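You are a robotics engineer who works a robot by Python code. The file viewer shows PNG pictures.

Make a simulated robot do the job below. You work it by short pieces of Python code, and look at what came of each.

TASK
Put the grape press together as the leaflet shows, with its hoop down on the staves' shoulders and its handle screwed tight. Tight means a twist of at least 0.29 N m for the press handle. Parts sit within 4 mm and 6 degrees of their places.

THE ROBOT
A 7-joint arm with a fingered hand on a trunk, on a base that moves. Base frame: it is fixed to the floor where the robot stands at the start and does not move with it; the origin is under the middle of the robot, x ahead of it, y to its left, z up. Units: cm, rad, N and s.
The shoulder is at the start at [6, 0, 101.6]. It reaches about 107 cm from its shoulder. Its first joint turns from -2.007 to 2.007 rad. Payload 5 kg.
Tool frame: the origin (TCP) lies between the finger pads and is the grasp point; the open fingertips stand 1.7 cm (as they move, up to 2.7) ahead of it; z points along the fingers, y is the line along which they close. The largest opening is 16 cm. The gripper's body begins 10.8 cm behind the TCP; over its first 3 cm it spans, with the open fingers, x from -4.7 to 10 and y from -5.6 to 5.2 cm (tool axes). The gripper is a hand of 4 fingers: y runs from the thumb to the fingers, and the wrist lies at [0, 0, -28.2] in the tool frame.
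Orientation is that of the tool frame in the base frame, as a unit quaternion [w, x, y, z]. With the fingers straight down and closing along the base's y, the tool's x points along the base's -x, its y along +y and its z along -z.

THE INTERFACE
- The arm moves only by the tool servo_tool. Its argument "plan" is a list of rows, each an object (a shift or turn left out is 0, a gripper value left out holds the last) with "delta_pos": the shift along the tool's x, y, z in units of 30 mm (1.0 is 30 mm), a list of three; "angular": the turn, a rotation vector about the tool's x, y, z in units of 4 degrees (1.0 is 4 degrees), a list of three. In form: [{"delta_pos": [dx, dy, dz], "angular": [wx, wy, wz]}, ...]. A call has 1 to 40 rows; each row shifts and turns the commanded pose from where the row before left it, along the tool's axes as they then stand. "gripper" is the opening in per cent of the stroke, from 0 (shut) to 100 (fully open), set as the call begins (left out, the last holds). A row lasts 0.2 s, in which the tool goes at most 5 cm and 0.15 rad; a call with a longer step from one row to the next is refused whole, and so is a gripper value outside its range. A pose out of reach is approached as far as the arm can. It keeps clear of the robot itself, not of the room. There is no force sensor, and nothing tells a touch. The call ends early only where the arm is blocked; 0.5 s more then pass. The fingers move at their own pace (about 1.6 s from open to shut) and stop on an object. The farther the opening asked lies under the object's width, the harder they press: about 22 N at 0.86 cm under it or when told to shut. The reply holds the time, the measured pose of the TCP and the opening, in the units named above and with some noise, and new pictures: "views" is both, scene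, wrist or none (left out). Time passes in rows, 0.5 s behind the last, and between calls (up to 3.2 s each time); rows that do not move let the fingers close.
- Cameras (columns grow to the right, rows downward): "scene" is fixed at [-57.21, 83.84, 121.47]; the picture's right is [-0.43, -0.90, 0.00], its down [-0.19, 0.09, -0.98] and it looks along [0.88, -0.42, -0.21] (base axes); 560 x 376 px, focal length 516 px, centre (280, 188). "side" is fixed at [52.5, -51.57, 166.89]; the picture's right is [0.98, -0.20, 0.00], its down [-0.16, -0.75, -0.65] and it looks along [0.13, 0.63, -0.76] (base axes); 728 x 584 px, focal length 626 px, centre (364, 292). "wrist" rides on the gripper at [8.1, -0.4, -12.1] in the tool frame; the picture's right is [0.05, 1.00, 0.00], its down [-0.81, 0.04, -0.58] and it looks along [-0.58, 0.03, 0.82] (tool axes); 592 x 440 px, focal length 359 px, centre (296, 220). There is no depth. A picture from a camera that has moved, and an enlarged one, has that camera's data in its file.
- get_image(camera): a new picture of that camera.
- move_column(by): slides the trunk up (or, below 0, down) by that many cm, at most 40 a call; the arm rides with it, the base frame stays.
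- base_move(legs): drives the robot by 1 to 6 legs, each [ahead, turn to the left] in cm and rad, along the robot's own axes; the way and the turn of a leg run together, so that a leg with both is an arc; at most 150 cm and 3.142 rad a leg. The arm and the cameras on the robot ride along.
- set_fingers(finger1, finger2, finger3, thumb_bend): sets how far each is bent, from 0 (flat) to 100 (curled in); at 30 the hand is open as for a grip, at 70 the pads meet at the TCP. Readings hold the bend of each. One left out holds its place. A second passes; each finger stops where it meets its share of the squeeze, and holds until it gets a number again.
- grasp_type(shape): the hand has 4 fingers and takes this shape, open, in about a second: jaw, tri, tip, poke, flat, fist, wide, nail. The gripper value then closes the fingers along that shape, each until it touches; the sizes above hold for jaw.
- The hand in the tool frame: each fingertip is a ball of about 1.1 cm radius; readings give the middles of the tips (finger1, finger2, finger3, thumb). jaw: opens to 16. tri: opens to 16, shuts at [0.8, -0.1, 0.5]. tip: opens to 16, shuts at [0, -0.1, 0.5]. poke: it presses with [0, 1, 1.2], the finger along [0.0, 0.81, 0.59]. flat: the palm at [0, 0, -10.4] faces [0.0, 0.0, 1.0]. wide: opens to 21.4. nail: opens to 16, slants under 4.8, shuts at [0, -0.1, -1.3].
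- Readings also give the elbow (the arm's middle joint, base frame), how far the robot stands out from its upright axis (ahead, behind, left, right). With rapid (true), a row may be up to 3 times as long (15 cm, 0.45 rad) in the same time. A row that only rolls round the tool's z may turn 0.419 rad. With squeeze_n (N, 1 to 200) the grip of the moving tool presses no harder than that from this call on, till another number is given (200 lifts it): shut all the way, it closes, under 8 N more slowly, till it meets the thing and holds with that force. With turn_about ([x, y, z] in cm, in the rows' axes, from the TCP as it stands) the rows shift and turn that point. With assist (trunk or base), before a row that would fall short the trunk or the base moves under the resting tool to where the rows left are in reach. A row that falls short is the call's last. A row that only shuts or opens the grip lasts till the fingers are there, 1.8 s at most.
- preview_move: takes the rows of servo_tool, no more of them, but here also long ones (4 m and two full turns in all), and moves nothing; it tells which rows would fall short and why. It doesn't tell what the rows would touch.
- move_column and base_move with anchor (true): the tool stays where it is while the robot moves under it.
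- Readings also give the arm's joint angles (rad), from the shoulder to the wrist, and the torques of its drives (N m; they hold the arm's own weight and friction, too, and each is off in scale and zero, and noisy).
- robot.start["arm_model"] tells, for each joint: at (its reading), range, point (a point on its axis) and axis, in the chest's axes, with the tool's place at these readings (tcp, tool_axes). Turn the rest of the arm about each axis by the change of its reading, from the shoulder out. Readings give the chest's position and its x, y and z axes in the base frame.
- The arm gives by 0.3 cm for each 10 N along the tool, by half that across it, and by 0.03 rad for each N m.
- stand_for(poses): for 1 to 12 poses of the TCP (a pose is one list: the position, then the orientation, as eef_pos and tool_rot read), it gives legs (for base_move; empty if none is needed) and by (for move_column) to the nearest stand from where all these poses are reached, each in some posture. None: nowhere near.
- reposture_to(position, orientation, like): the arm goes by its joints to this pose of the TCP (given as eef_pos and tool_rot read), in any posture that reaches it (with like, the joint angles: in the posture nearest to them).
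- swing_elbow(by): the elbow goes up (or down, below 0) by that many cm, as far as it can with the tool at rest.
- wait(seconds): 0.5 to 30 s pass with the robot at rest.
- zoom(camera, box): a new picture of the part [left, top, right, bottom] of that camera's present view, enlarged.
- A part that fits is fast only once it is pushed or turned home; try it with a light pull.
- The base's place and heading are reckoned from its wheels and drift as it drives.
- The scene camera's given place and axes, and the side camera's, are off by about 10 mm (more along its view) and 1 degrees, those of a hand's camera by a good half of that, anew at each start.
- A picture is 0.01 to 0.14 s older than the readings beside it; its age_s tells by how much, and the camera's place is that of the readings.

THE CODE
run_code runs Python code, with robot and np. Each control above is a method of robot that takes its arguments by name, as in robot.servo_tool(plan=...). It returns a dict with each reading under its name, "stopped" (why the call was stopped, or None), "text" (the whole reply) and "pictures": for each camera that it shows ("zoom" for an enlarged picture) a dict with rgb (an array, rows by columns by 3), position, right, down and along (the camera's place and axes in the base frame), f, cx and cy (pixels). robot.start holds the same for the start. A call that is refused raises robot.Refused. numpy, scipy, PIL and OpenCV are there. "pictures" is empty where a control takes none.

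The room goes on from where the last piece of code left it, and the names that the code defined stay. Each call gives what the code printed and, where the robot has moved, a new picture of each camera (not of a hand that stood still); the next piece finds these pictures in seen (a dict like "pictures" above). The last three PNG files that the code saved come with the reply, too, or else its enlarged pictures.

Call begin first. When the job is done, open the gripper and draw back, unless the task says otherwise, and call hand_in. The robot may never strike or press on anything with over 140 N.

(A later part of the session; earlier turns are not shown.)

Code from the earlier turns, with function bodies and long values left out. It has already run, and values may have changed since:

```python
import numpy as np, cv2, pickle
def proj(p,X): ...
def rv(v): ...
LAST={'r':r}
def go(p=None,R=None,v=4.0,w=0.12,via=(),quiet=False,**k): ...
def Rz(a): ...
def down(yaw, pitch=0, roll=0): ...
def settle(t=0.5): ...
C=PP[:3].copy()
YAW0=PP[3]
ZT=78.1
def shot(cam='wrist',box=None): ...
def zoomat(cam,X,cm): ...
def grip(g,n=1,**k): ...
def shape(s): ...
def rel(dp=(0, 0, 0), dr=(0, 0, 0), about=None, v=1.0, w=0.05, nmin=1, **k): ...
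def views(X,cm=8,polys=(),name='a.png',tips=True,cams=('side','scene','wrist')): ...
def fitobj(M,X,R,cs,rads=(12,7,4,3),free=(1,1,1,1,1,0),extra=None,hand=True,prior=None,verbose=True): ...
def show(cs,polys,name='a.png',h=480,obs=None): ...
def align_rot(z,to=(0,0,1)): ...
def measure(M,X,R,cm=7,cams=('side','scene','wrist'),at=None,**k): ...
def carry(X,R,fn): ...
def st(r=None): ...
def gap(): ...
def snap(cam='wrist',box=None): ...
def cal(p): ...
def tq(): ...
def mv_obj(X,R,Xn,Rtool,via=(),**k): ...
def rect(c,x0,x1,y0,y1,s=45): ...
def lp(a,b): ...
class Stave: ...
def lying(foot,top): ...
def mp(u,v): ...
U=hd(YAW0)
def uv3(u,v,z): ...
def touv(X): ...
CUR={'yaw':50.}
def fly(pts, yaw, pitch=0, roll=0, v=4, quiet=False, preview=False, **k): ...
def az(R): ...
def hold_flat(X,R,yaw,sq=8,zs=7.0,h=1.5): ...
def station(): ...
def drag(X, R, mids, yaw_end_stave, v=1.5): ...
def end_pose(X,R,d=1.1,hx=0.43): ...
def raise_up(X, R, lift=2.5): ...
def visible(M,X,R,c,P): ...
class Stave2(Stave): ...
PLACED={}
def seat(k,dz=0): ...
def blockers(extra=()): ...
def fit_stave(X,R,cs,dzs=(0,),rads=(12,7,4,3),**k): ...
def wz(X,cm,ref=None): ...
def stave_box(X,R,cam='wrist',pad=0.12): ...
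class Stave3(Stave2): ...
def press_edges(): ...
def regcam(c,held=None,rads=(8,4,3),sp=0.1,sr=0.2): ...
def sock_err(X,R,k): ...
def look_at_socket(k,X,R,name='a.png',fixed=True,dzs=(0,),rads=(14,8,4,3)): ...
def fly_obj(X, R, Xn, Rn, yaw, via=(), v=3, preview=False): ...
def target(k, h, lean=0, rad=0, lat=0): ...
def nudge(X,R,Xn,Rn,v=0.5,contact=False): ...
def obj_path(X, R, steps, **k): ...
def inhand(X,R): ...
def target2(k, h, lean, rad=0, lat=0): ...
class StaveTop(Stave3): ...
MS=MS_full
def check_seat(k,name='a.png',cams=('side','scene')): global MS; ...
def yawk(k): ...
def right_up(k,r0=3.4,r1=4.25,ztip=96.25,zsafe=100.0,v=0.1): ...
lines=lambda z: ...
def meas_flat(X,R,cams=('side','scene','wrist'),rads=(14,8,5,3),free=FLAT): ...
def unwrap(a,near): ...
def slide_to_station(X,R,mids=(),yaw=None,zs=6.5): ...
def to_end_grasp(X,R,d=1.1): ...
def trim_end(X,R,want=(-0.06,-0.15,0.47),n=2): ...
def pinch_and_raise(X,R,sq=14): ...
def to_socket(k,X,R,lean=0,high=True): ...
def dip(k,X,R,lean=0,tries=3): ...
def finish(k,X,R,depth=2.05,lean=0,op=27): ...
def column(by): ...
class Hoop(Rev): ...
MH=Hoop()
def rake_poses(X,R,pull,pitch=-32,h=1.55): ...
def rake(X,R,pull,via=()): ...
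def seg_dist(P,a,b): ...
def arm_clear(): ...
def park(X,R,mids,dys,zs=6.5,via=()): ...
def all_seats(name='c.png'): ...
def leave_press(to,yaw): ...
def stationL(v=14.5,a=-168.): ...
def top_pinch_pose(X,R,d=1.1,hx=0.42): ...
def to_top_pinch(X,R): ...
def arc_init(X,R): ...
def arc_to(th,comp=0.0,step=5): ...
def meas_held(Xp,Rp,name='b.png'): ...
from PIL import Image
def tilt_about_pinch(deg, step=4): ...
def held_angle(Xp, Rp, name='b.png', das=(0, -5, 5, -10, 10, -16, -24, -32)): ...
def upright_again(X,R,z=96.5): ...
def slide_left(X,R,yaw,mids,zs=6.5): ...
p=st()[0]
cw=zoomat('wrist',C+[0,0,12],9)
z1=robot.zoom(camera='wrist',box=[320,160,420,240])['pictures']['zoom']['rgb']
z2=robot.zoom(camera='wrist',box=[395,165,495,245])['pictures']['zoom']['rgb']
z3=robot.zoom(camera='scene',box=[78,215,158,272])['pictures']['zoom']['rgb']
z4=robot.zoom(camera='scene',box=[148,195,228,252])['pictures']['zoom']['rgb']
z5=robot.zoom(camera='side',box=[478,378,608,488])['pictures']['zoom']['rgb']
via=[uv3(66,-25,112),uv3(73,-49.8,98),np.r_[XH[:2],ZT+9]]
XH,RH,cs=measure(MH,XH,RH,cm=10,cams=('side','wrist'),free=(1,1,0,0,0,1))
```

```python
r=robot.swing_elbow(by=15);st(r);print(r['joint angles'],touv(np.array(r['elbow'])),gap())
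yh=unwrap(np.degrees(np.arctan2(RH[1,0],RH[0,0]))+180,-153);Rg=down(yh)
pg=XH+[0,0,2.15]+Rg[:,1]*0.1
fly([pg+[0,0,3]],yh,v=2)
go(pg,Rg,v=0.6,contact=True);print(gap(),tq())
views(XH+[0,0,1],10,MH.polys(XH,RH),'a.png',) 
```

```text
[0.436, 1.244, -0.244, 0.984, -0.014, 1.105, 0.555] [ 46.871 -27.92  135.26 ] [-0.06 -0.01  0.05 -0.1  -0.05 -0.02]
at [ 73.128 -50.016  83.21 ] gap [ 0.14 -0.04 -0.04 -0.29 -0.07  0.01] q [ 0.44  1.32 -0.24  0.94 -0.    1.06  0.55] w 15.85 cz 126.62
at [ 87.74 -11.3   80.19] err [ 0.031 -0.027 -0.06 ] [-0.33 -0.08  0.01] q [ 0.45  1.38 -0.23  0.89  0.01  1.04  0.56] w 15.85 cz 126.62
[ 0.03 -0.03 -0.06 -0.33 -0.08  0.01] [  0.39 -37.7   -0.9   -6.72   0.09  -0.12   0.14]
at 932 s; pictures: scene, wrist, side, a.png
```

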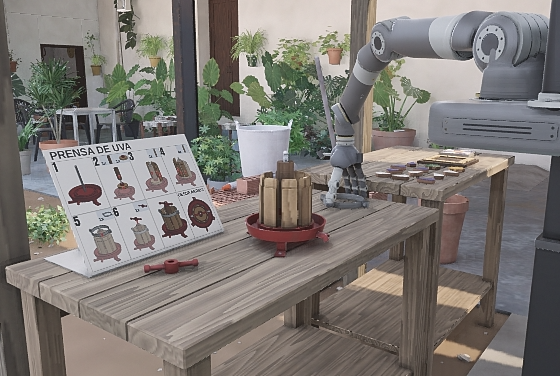

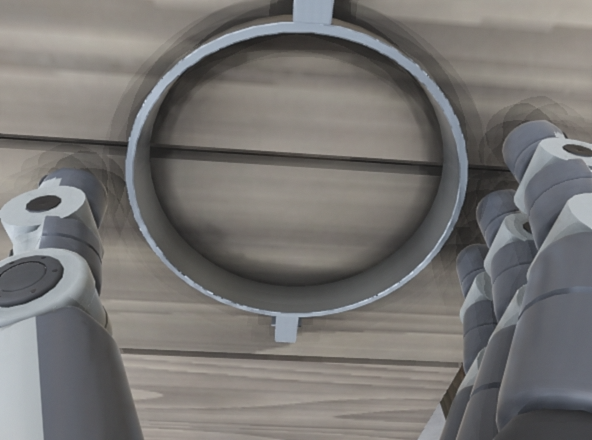

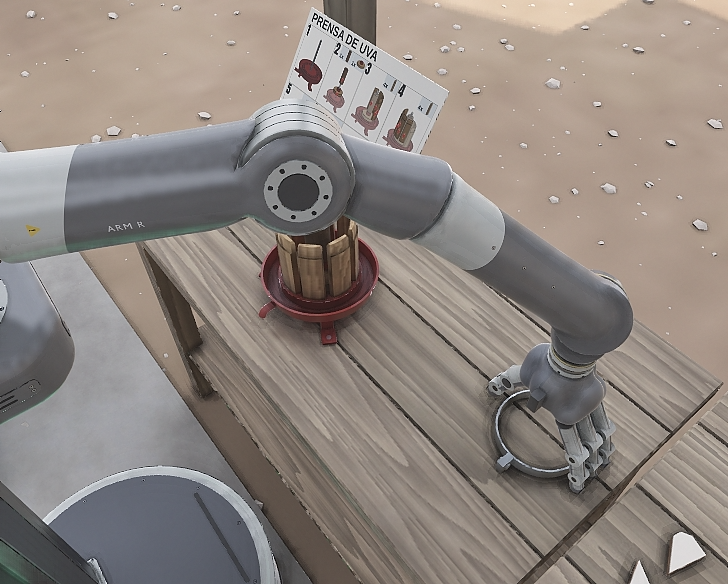

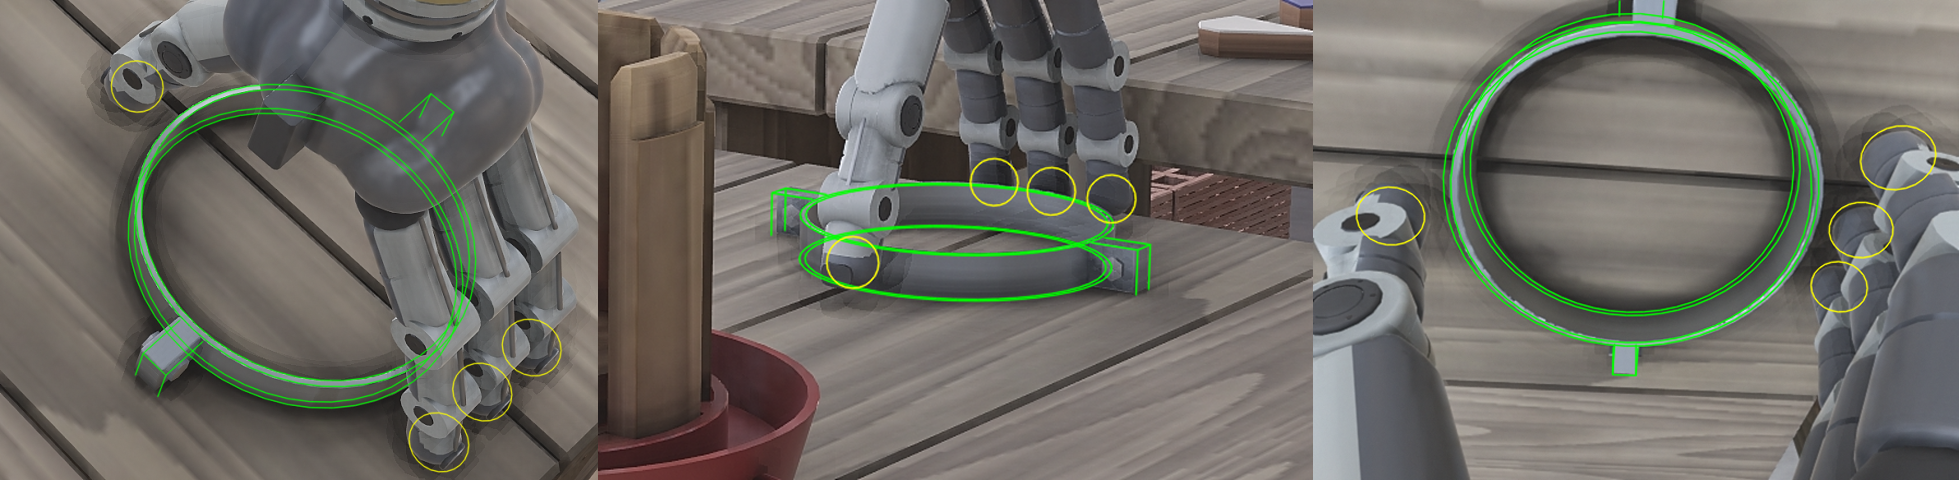

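```python
r=grip(0,squeeze_n=12,contact=True);r=settle(1.0);print(r['width'],r['fingertips'],gap())
Xp,Rp=carry(XH,RH,lambda:rel([0,0,4],v=0.7));settle()
def hoop_in_hand(Xp,Rp,name='a.png',cams=('wrist',),rads=(14,8,4,3)):
    best=None;cs=[shot('wrist') if c=='wrist' else zoomat(c,Xp+[0,0,1],10) for c in cams]
    for dy in (0,-2.5,2.5):
        X,R=fitobj(MH,Xp,Rp@Rz(dy),cs,rads=rads,free=(1,1,1,1,1,1),verbose=False)
        s=sum((np.abs(((proj(c,X+P@R.T)-m)*n).sum(1))<1.0).sum() for c,(P,m,n) in zip(cs,fitobj.obs) if len(P))
        if best is None or s>best[0]: best=(s,X,R,fitobj.q)
    s,X,R,q=best;p,Rt=st()
    print('hoop',X,'yaw',np.degrees(np.arctan2(R[1,0],R[0,0])).round(2),'tilt',np.degrees(R[:2,2]).round(2),'inhand',Rt.T@(X-p),s,q,LAST['r']['width'])
    if name: show(cs,MH.polys(X,R),name,h=700)
    return X,R
Xw,Rw=hoop_in_hand(Xp,Rp)
X2,R2=hoop_in_hand(Xw,Rw,'b.png',('side','scene'))
```

```text
12.82 [[3.08, 7.03, 0.63], [-0.03, 7.79, 0.69], [-2.94, 7.17, 0.77], [0.05, -8.02, 0.37]] [ 0.03 -0.03 -0.07 -0.31 -0.2   0.01]
hoop [ 87.655 -11.244  81.982] yaw 27.1 tilt [ 0.38 -0.22] inhand [-0.038 -0.058  2.28 ] 201 [(np.int64(244), 0.51)] 12.81
hoop [ 87.547 -11.135  82.185] yaw 27.1 tilt [ 0.49 -0.38] inhand [-0.082 -0.205  2.076] 324 [(np.int64(157), 0.47), (np.int64(241), 0.52)] 12.81
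at 937 s; pictures: scene, wrist, side, a.png, b.png
```

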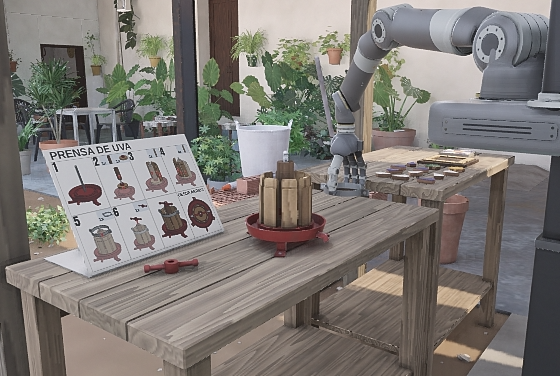

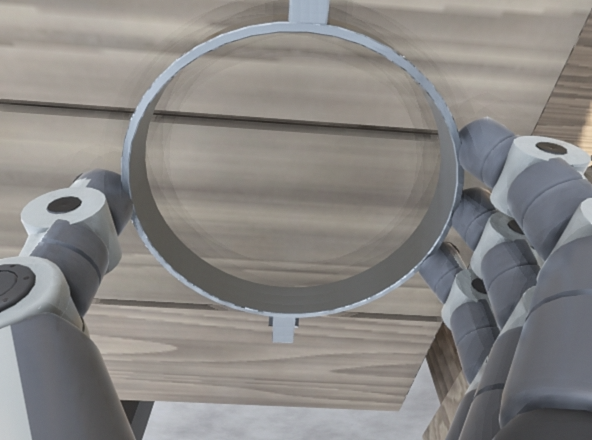

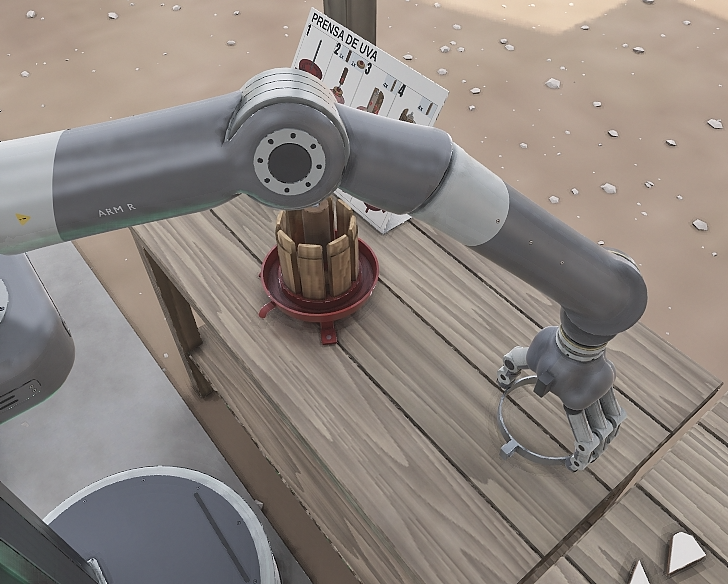

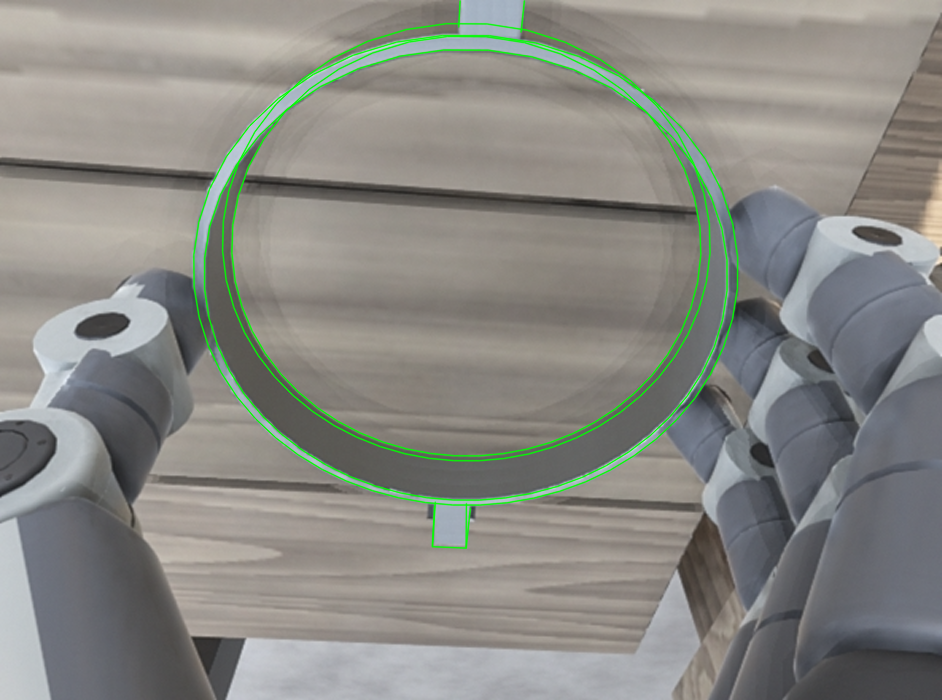

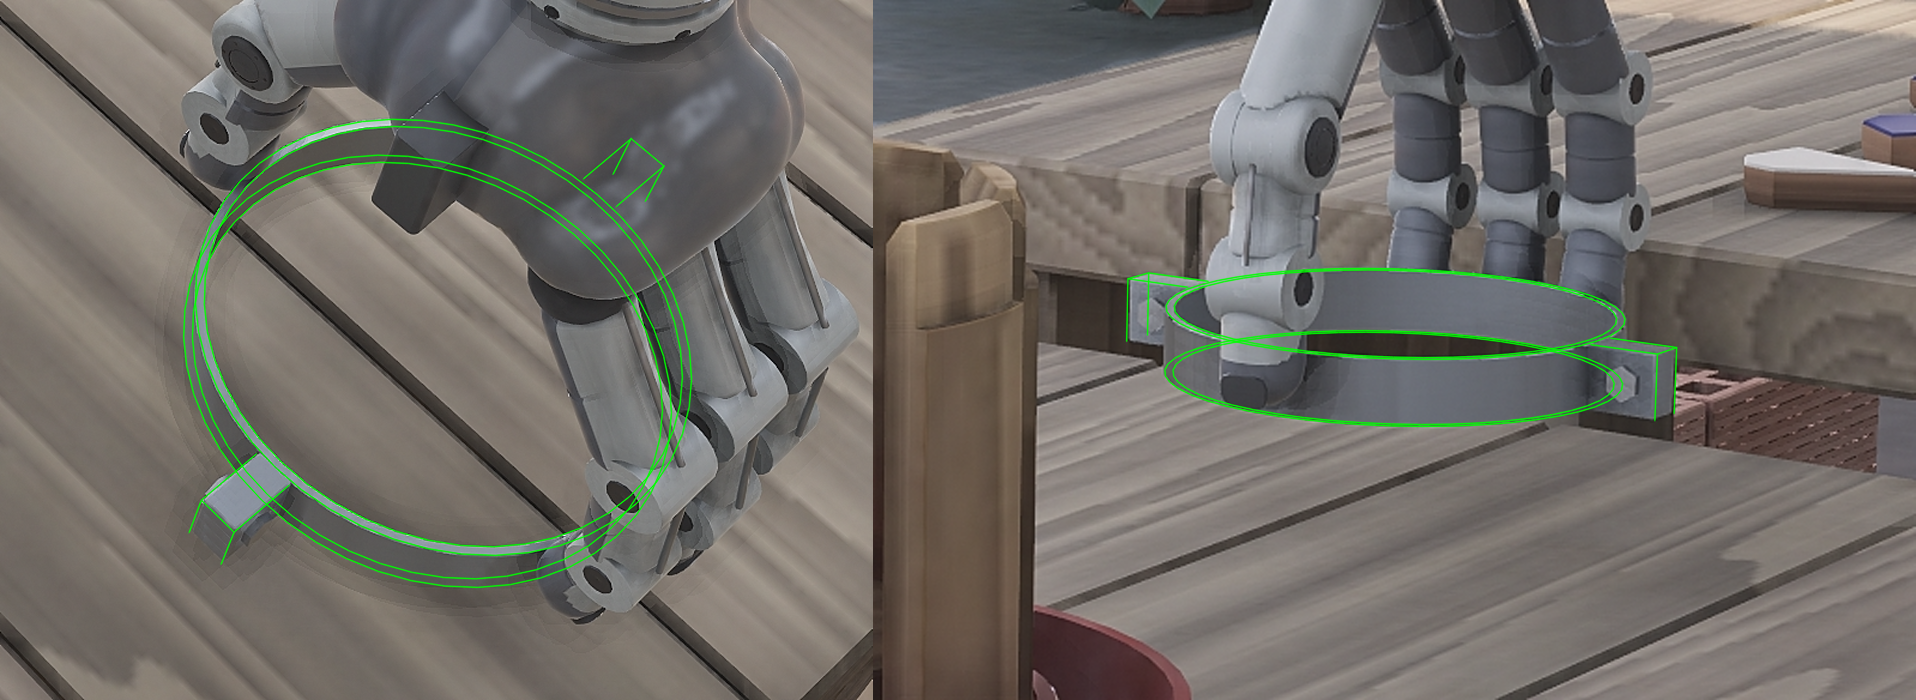

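```python
p=st()[0];y1=CUR['yaw']+90
via=[np.r_[p[:2],98],uv3(70,-38,108),np.r_[C[:2],108.5]]
print(fly(via,y1,preview=True))
Xp,Rp=carry(Xw,Rw,lambda:fly(via,y1,v=2.5));settle()
Xw,Rw=hoop_in_hand(Xp,Rp)
X2,R2=hoop_in_hand(Xw,Rw,'b.png',('side','scene'));print(C)
```

```text
every row is in reach
at [ 64.115  -4.925 108.55 ] gap [-0.14 -0.1   0.04 -0.36 -0.02 -0.15] q [-0.03  0.43  0.13  1.88 -0.34  0.98 -0.11] w 12.7 cz 126.49
hoop [ 59.483  24.803 106.293] yaw 115.8 tilt [0.38 0.27] inhand [-0.03  -0.028  2.213] 172 [(np.int64(237), 0.68)] 12.7
hoop [ 59.436  24.806 106.354] yaw 116.41 tilt [0.51 0.35] inhand [-0.006 -0.069  2.152] 328 [(np.int64(196), 0.38), (np.int64(210), 0.43)] 12.7
[59.514 24.859 83.725]
at 943 s; pictures: scene, wrist, side, a.png, b.png
```

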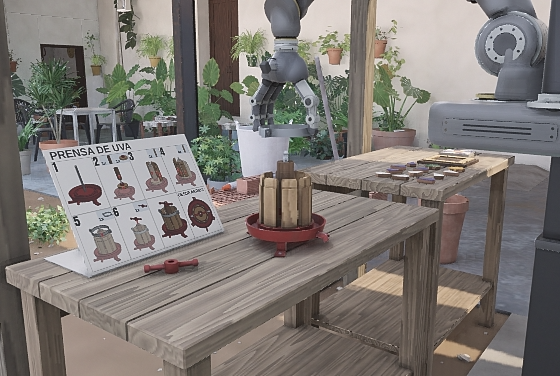

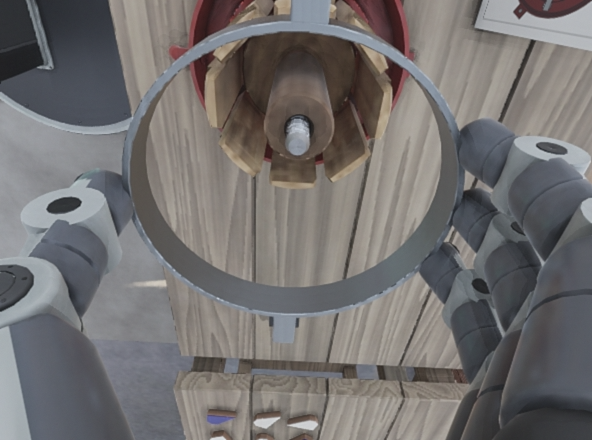

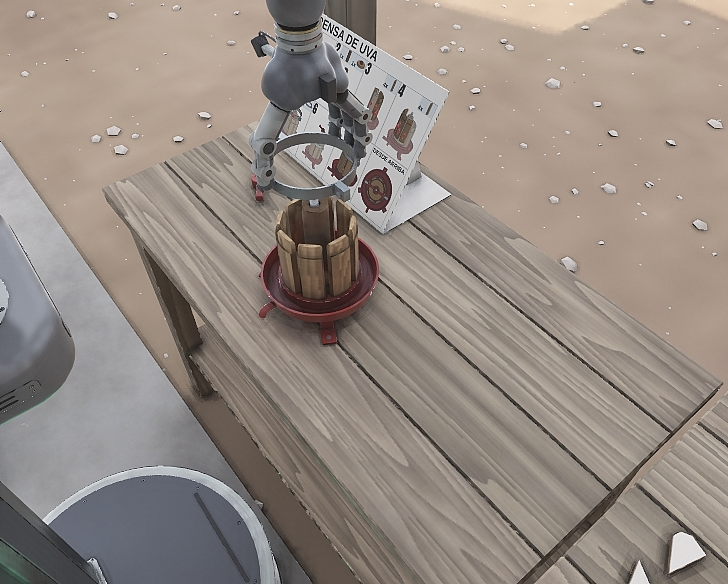

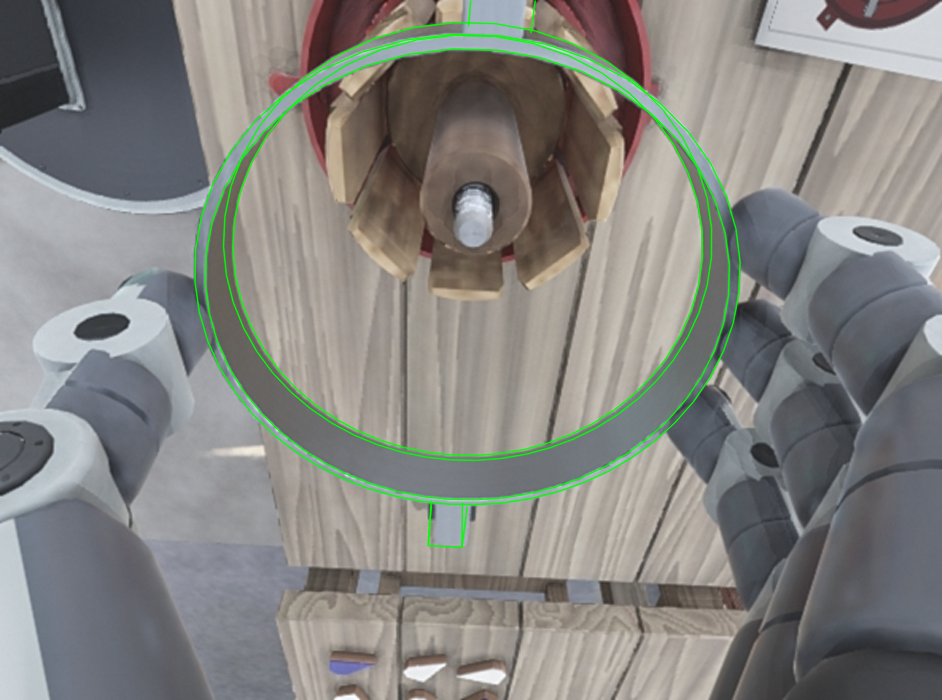

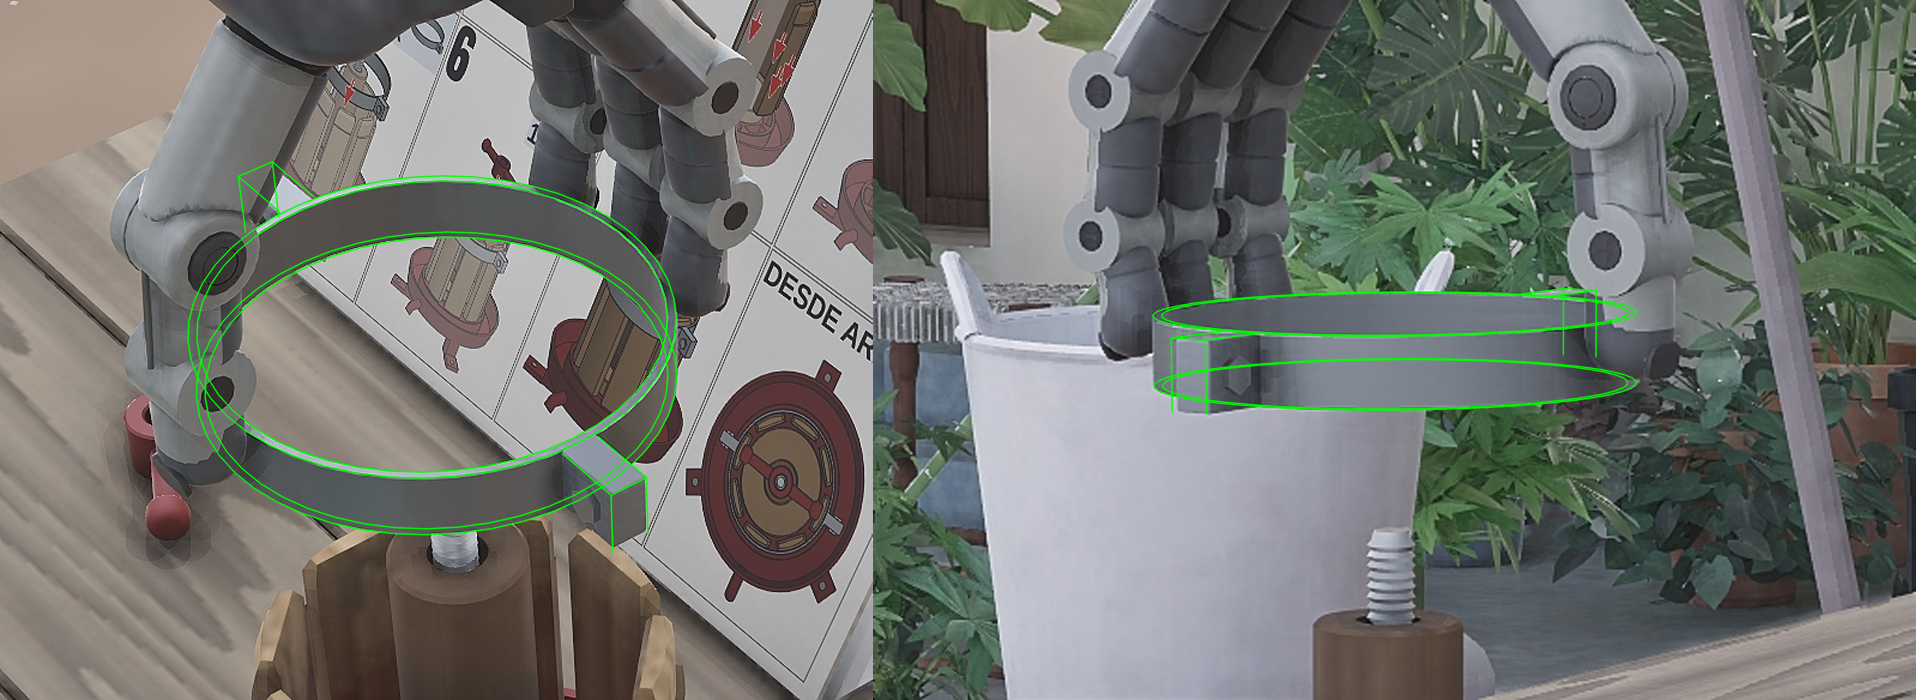

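```python
Xa=(Xw+X2)/2;za=(Rw[:,2]+R2[:,2]);za/=np.linalg.norm(za)
Ra=rv(np.radians(-align_rot(za)))@Rz(117.05)
RHT=Rz(YAW0+90)
Xp,Rp=obj_path(Xa,Ra,[(np.r_[C[:2],104],RHT,4),(np.r_[C[:2],98],RHT,5),(np.r_[C[:2],96.7],RHT,3)]);settle()
def hoop_fit(Xp,Rp,cams,name=None,rads=(8,5,3),polys=()):
    cs=[shot('wrist') if c=='wrist' else zoomat(c,Xp+[0,0,0.5],9) for c in cams]
    X,R=fitobj(MH,Xp,Rp,cs,rads=rads,free=(1,1,1,1,1,0),verbose=False,extra=blockers());p,Rt=st()
    print(cams,'off',np.r_[(X-C)[:2],X[2]],'tilt',np.degrees(R[:2,2]).round(2),'inhand',Rt.T@(X-p),[(int(a),b) for a,b in fitobj.q],LAST['r']['width'])
    if name: show(cs,MH.polys(X,R)+list(polys),name,h=700)
    return X,R,cs
tops=[MS.polys(*seat(k))[-1] for k in range(8)]
tops=[q for k in range(8) for q in MS.polys(*seat(k))[-6:] if np.array(q)[:,2].min()>95.5]
Xw,Rw,cs=hoop_fit(Xp,Rp,('wrist',),'a.png',polys=tops)
X2,R2,cs2=hoop_fit(Xp,Rp,('side','scene'),'b.png',polys=tops)
```

```text
('wrist',) off [-0.029 -0.015 96.664] tilt [ 0.13 -0.01] inhand [-0.017 -0.06   2.229] [(235, 0.66)] 12.78
('side', 'scene') off [-0.052  0.018 96.795] tilt [ 0.59 -0.17] inhand [ 0.023 -0.063  2.098] [(197, 0.49), (182, 0.47)] 12.78
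at 947 s; pictures: scene, wrist, side, a.png, b.png
```

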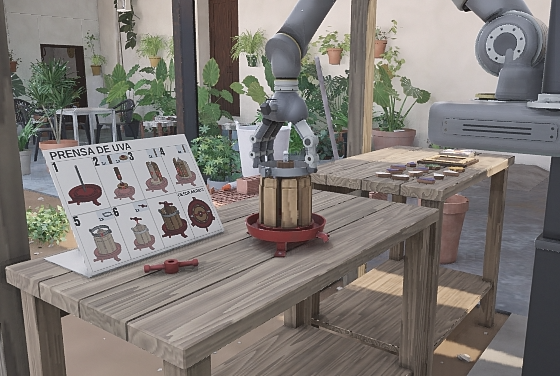

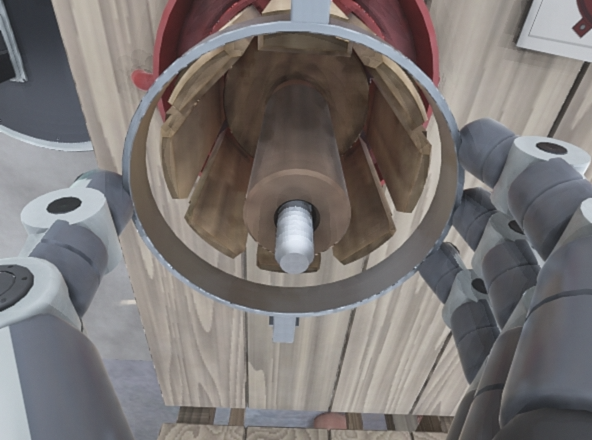

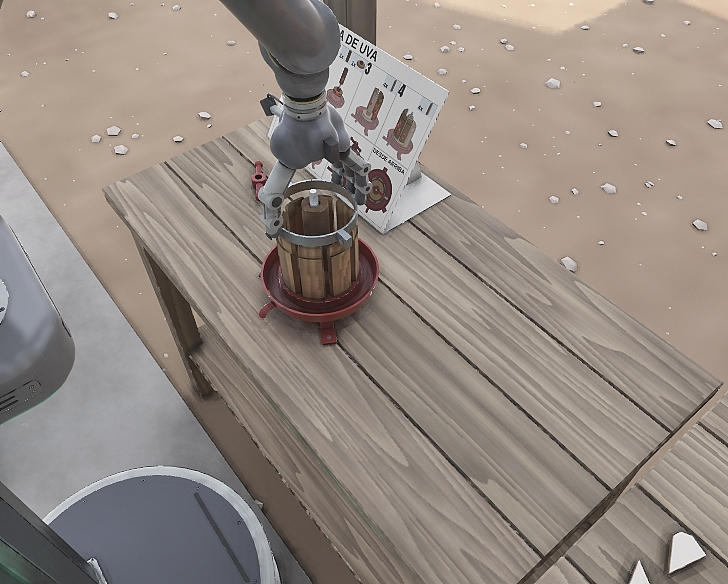

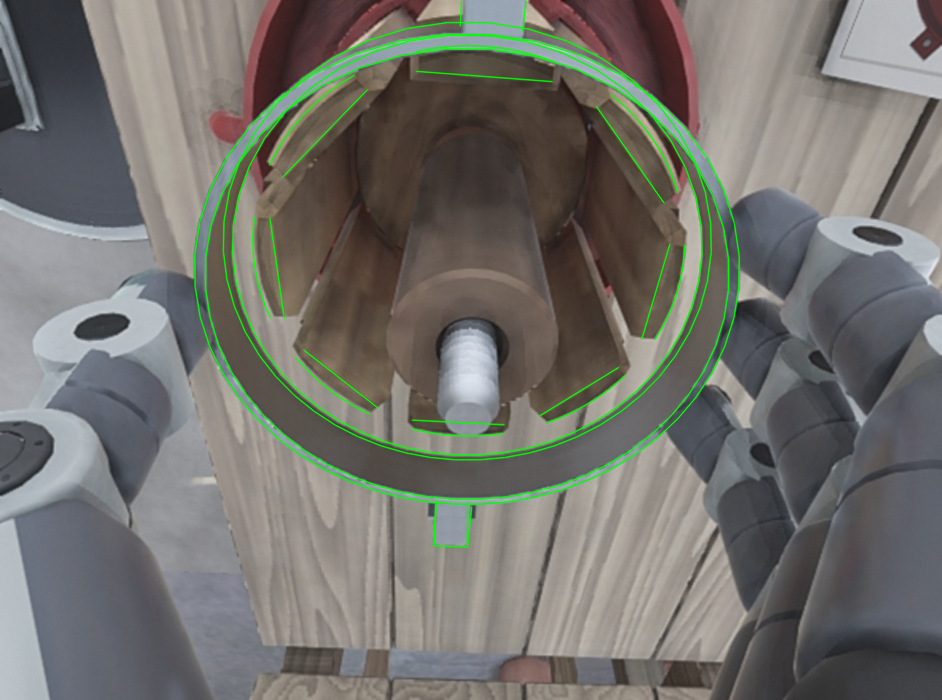

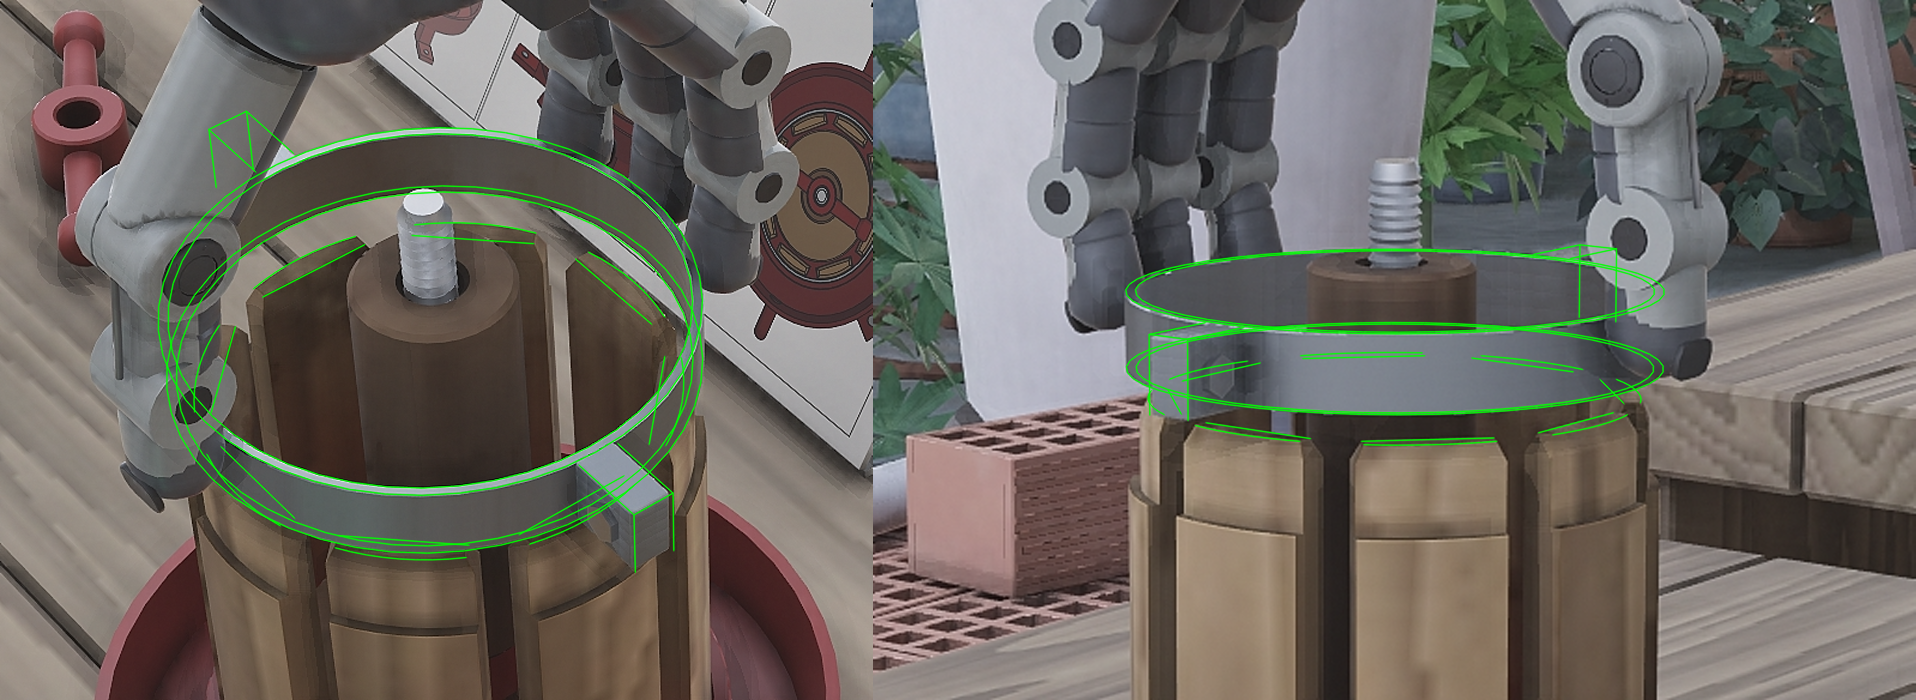

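```python
Xa=(Xw+X2)/2;za=(Rw[:,2]+R2[:,2]);za/=np.linalg.norm(za);Ra=rv(np.radians(-align_rot(za)))@RHT
print(tq())
Xp,Rp=obj_path(Xa,Ra,[(np.r_[C[:2],96.3],RHT,2),(np.r_[C[:2],95.2],RHT,7)],contact=True);print(gap(),tq())
Xw,Rw,cs=hoop_fit(Xp,Rp,('wrist',),'a.png',polys=tops)
X2,R2,cs2=hoop_fit(Xp,Rp,('side','scene'),'b.png',polys=tops)
```

```text
[  0.61 -27.58   1.18  -6.45   0.12  -0.09   0.16]
[ 0.02  0.02  0.12  0.26  0.13 -0.01] [  0.32 -27.62   1.25  -6.01   0.13  -0.11   0.07]
('wrist',) off [ 0.034  0.019 95.116] tilt [-0.3   0.01] inhand [ 0.004 -0.024  2.248] [(195, 0.58)] 12.78
('side', 'scene') off [ 0.021  0.021 95.23 ] tilt [ 0.15 -0.37] inhand [ 0.011 -0.033  2.134] [(179, 0.56), (159, 0.55)] 12.78
at 949 s; pictures: scene, wrist, side, a.png, b.png
```

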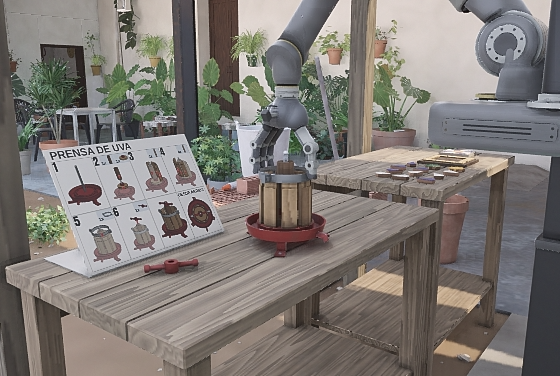

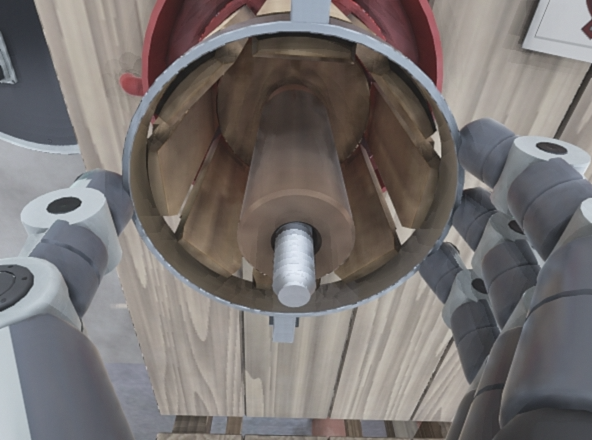

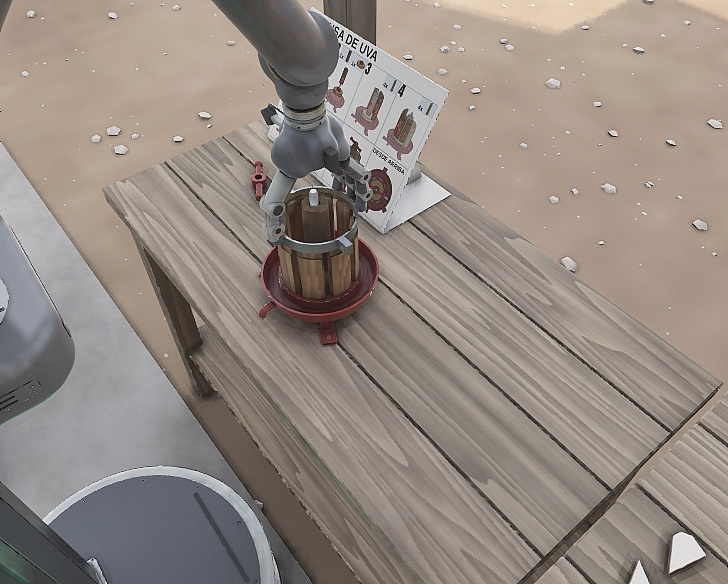

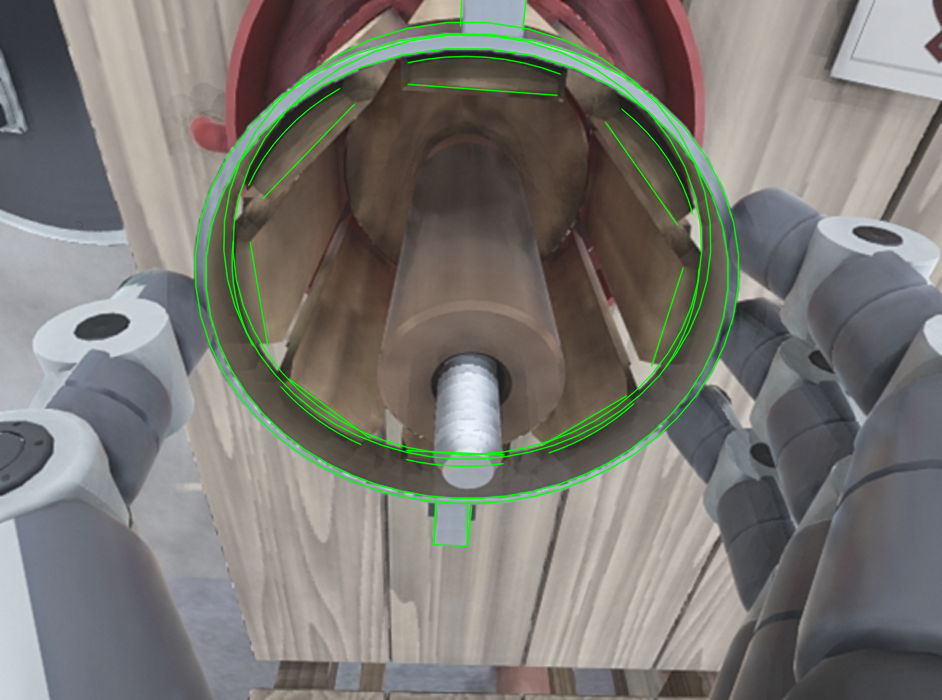

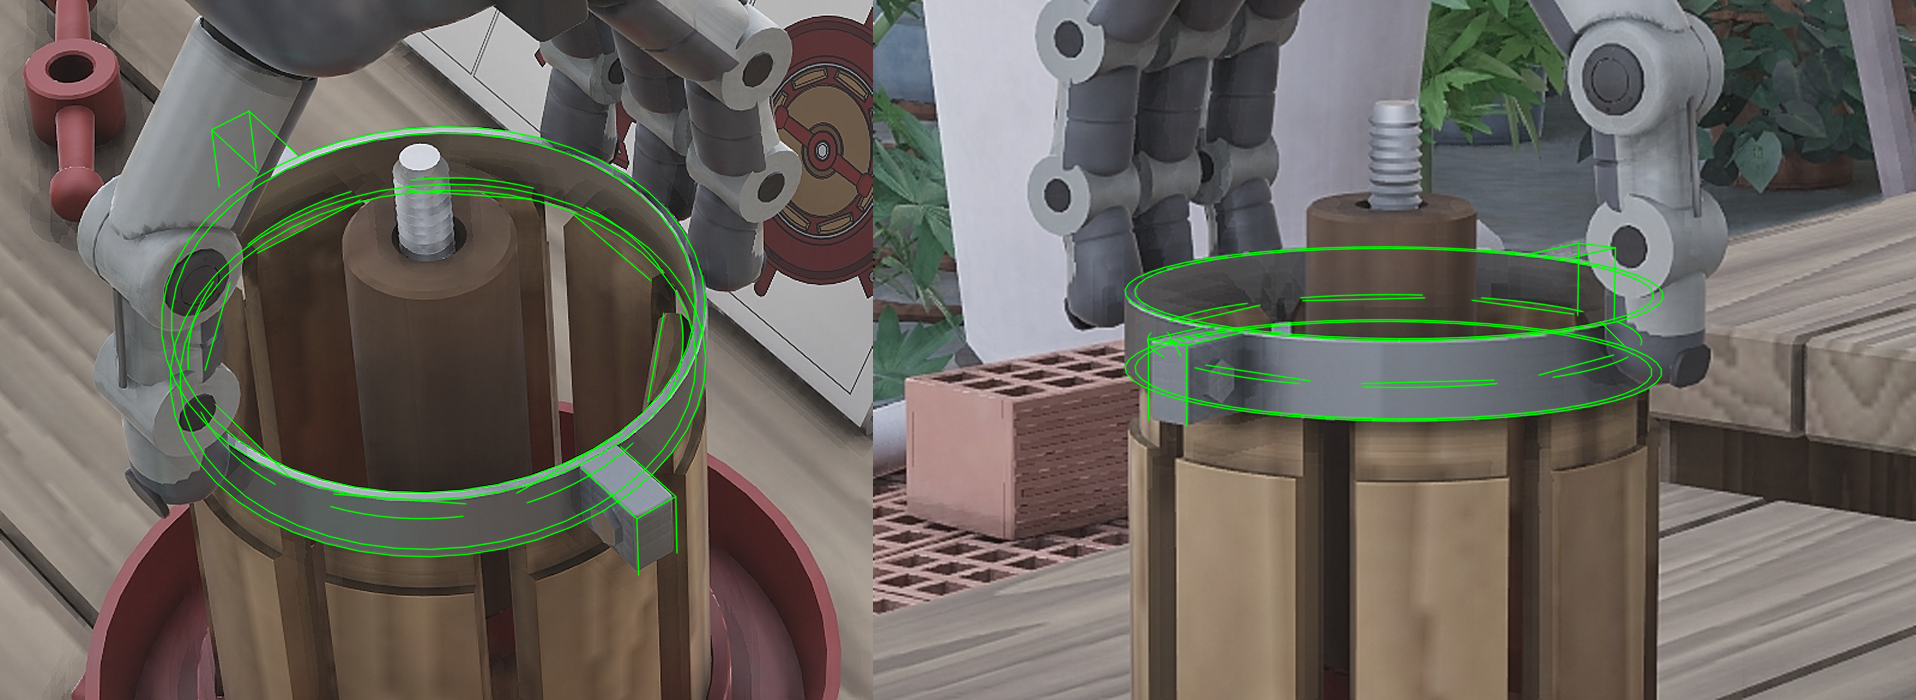

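```python
Xa=(Xw+X2)/2;za=(Rw[:,2]+R2[:,2]);za/=np.linalg.norm(za);Ra=rv(np.radians(-align_rot(za)))@RHT
Xp,Rp=obj_path(Xa,Ra,[(np.r_[C[:2],94.0],RHT,6)],contact=True);print(gap(),tq())
Xp,Rp=obj_path(Xp,Rp,[(np.r_[C[:2],93.5],RHT,5)],contact=True);print(gap(),tq());settle();print(gap(),tq())
Xw,Rw,cs=hoop_fit(Xp+[0,0,0.2],Rp,('wrist',),None,polys=tops)
X2,R2,cs2=hoop_fit(Xp+[0,0,0.2],Rp,('side','scene'),None,polys=tops)
show(cs2,[],'b.png',h=700)
```

```text
[ 0.04 -0.02 -0.07 -0.01  0.19 -0.11] [  0.09 -27.94   0.7   -5.42   0.06  -0.12   0.14]
[-0.12 -0.04  0.26  0.08  0.13 -0.11] [  1.13 -26.5    1.07  -5.6    0.11  -0.02   0.13]
[-0.12 -0.04  0.26 -0.01  0.19 -0.11] [  0.56 -26.94   0.82  -5.03   0.1   -0.12   0.13]
('wrist',) off [-0.035 -0.002 93.416] tilt [ 0.65 -1.04] inhand [ 0.023 -0.061  2.275] [(140, 0.73)] 12.75
('side', 'scene') off [-0.035 -0.029 93.692] tilt [ 0.16 -0.13] inhand [-0.003 -0.071  1.999] [(167, 0.76), (144, 0.66)] 12.75
at 952 s; pictures: scene, wrist, side, b.png
```

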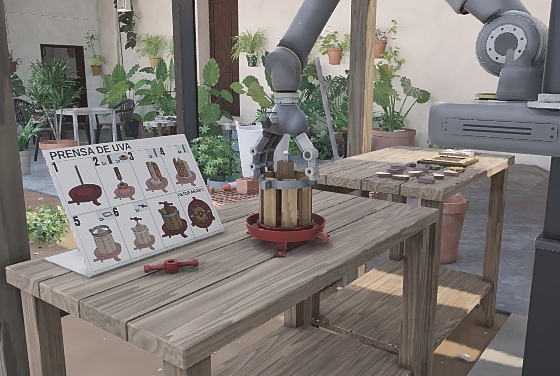

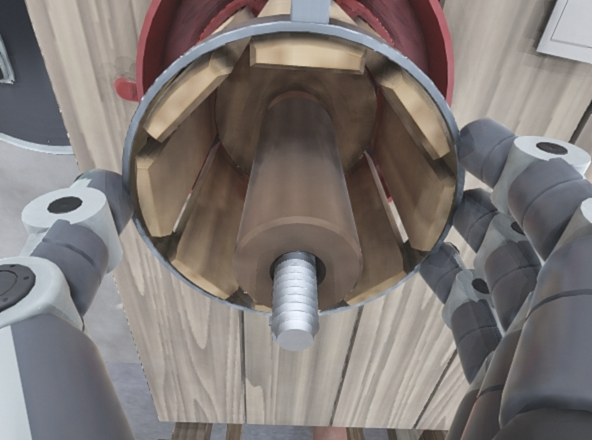

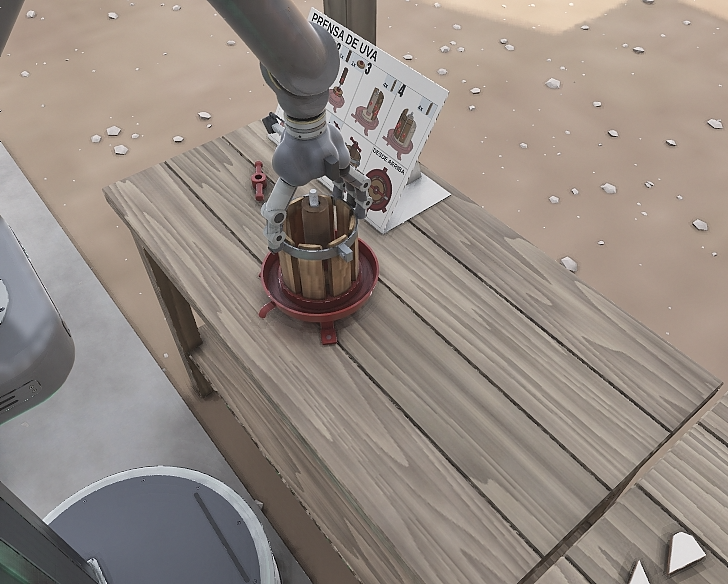

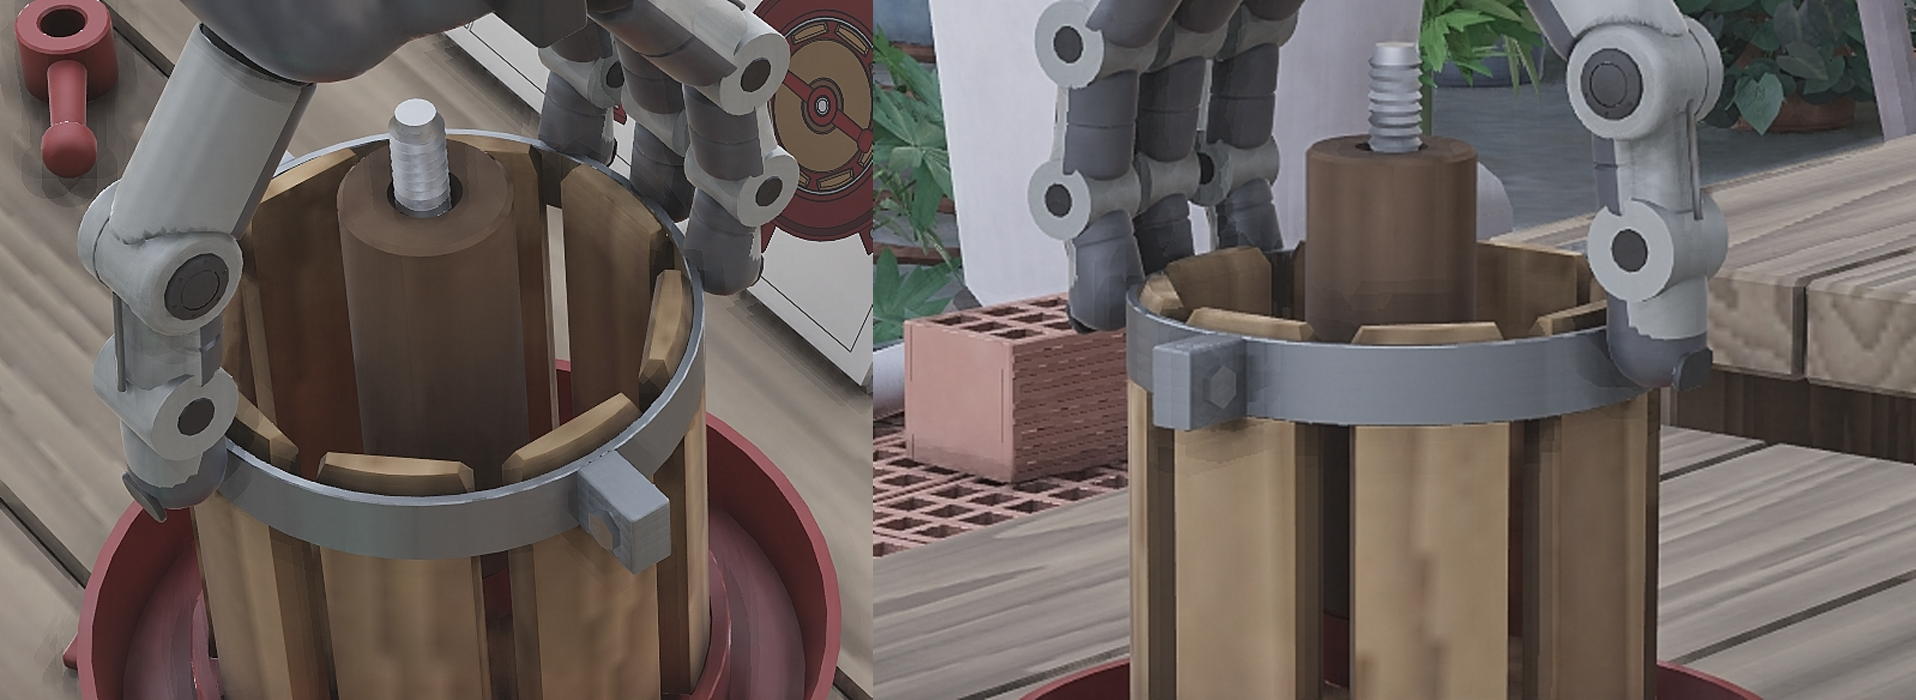

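```python
rel([0,0,0.12],v=0.2,contact=True)
grip(100,contact=True);settle()
rel([0,0,3],v=1.0);rel([0,0,10],v=2.5)
XHF,RHF,cs=hoop_fit(np.r_[C[:2],93.7],RHT,('side','scene'),None)
XHF,RHF=fitobj(MH,XHF,RHF,cs,rads=(5,3),free=(1,1,1,1,1,1),extra=blockers());print(np.degrees(np.arctan2(RHF[1,0],RHF[0,0])),YAW0+90)
cs=[zoomat('side',C+[0,0,9],12),zoomat('scene',C+[0,0,9],12)];show(cs,[],'a.png',h=700)
```

```text
('side', 'scene') off [-0.026 -0.01  93.696] tilt [ 0.1  -0.16] inhand [ 0.09  -0.19  15.124] [(250, 0.74), (200, 0.52)] 15.96
fit [59.484 24.84  93.699] z-axis [ 0.001 -0.001  1.   ] [(271, 0.66), (204, 0.59)]
116.77307549753743 117.02959444114083
at 957 s; pictures: scene, wrist, side, a.png
```

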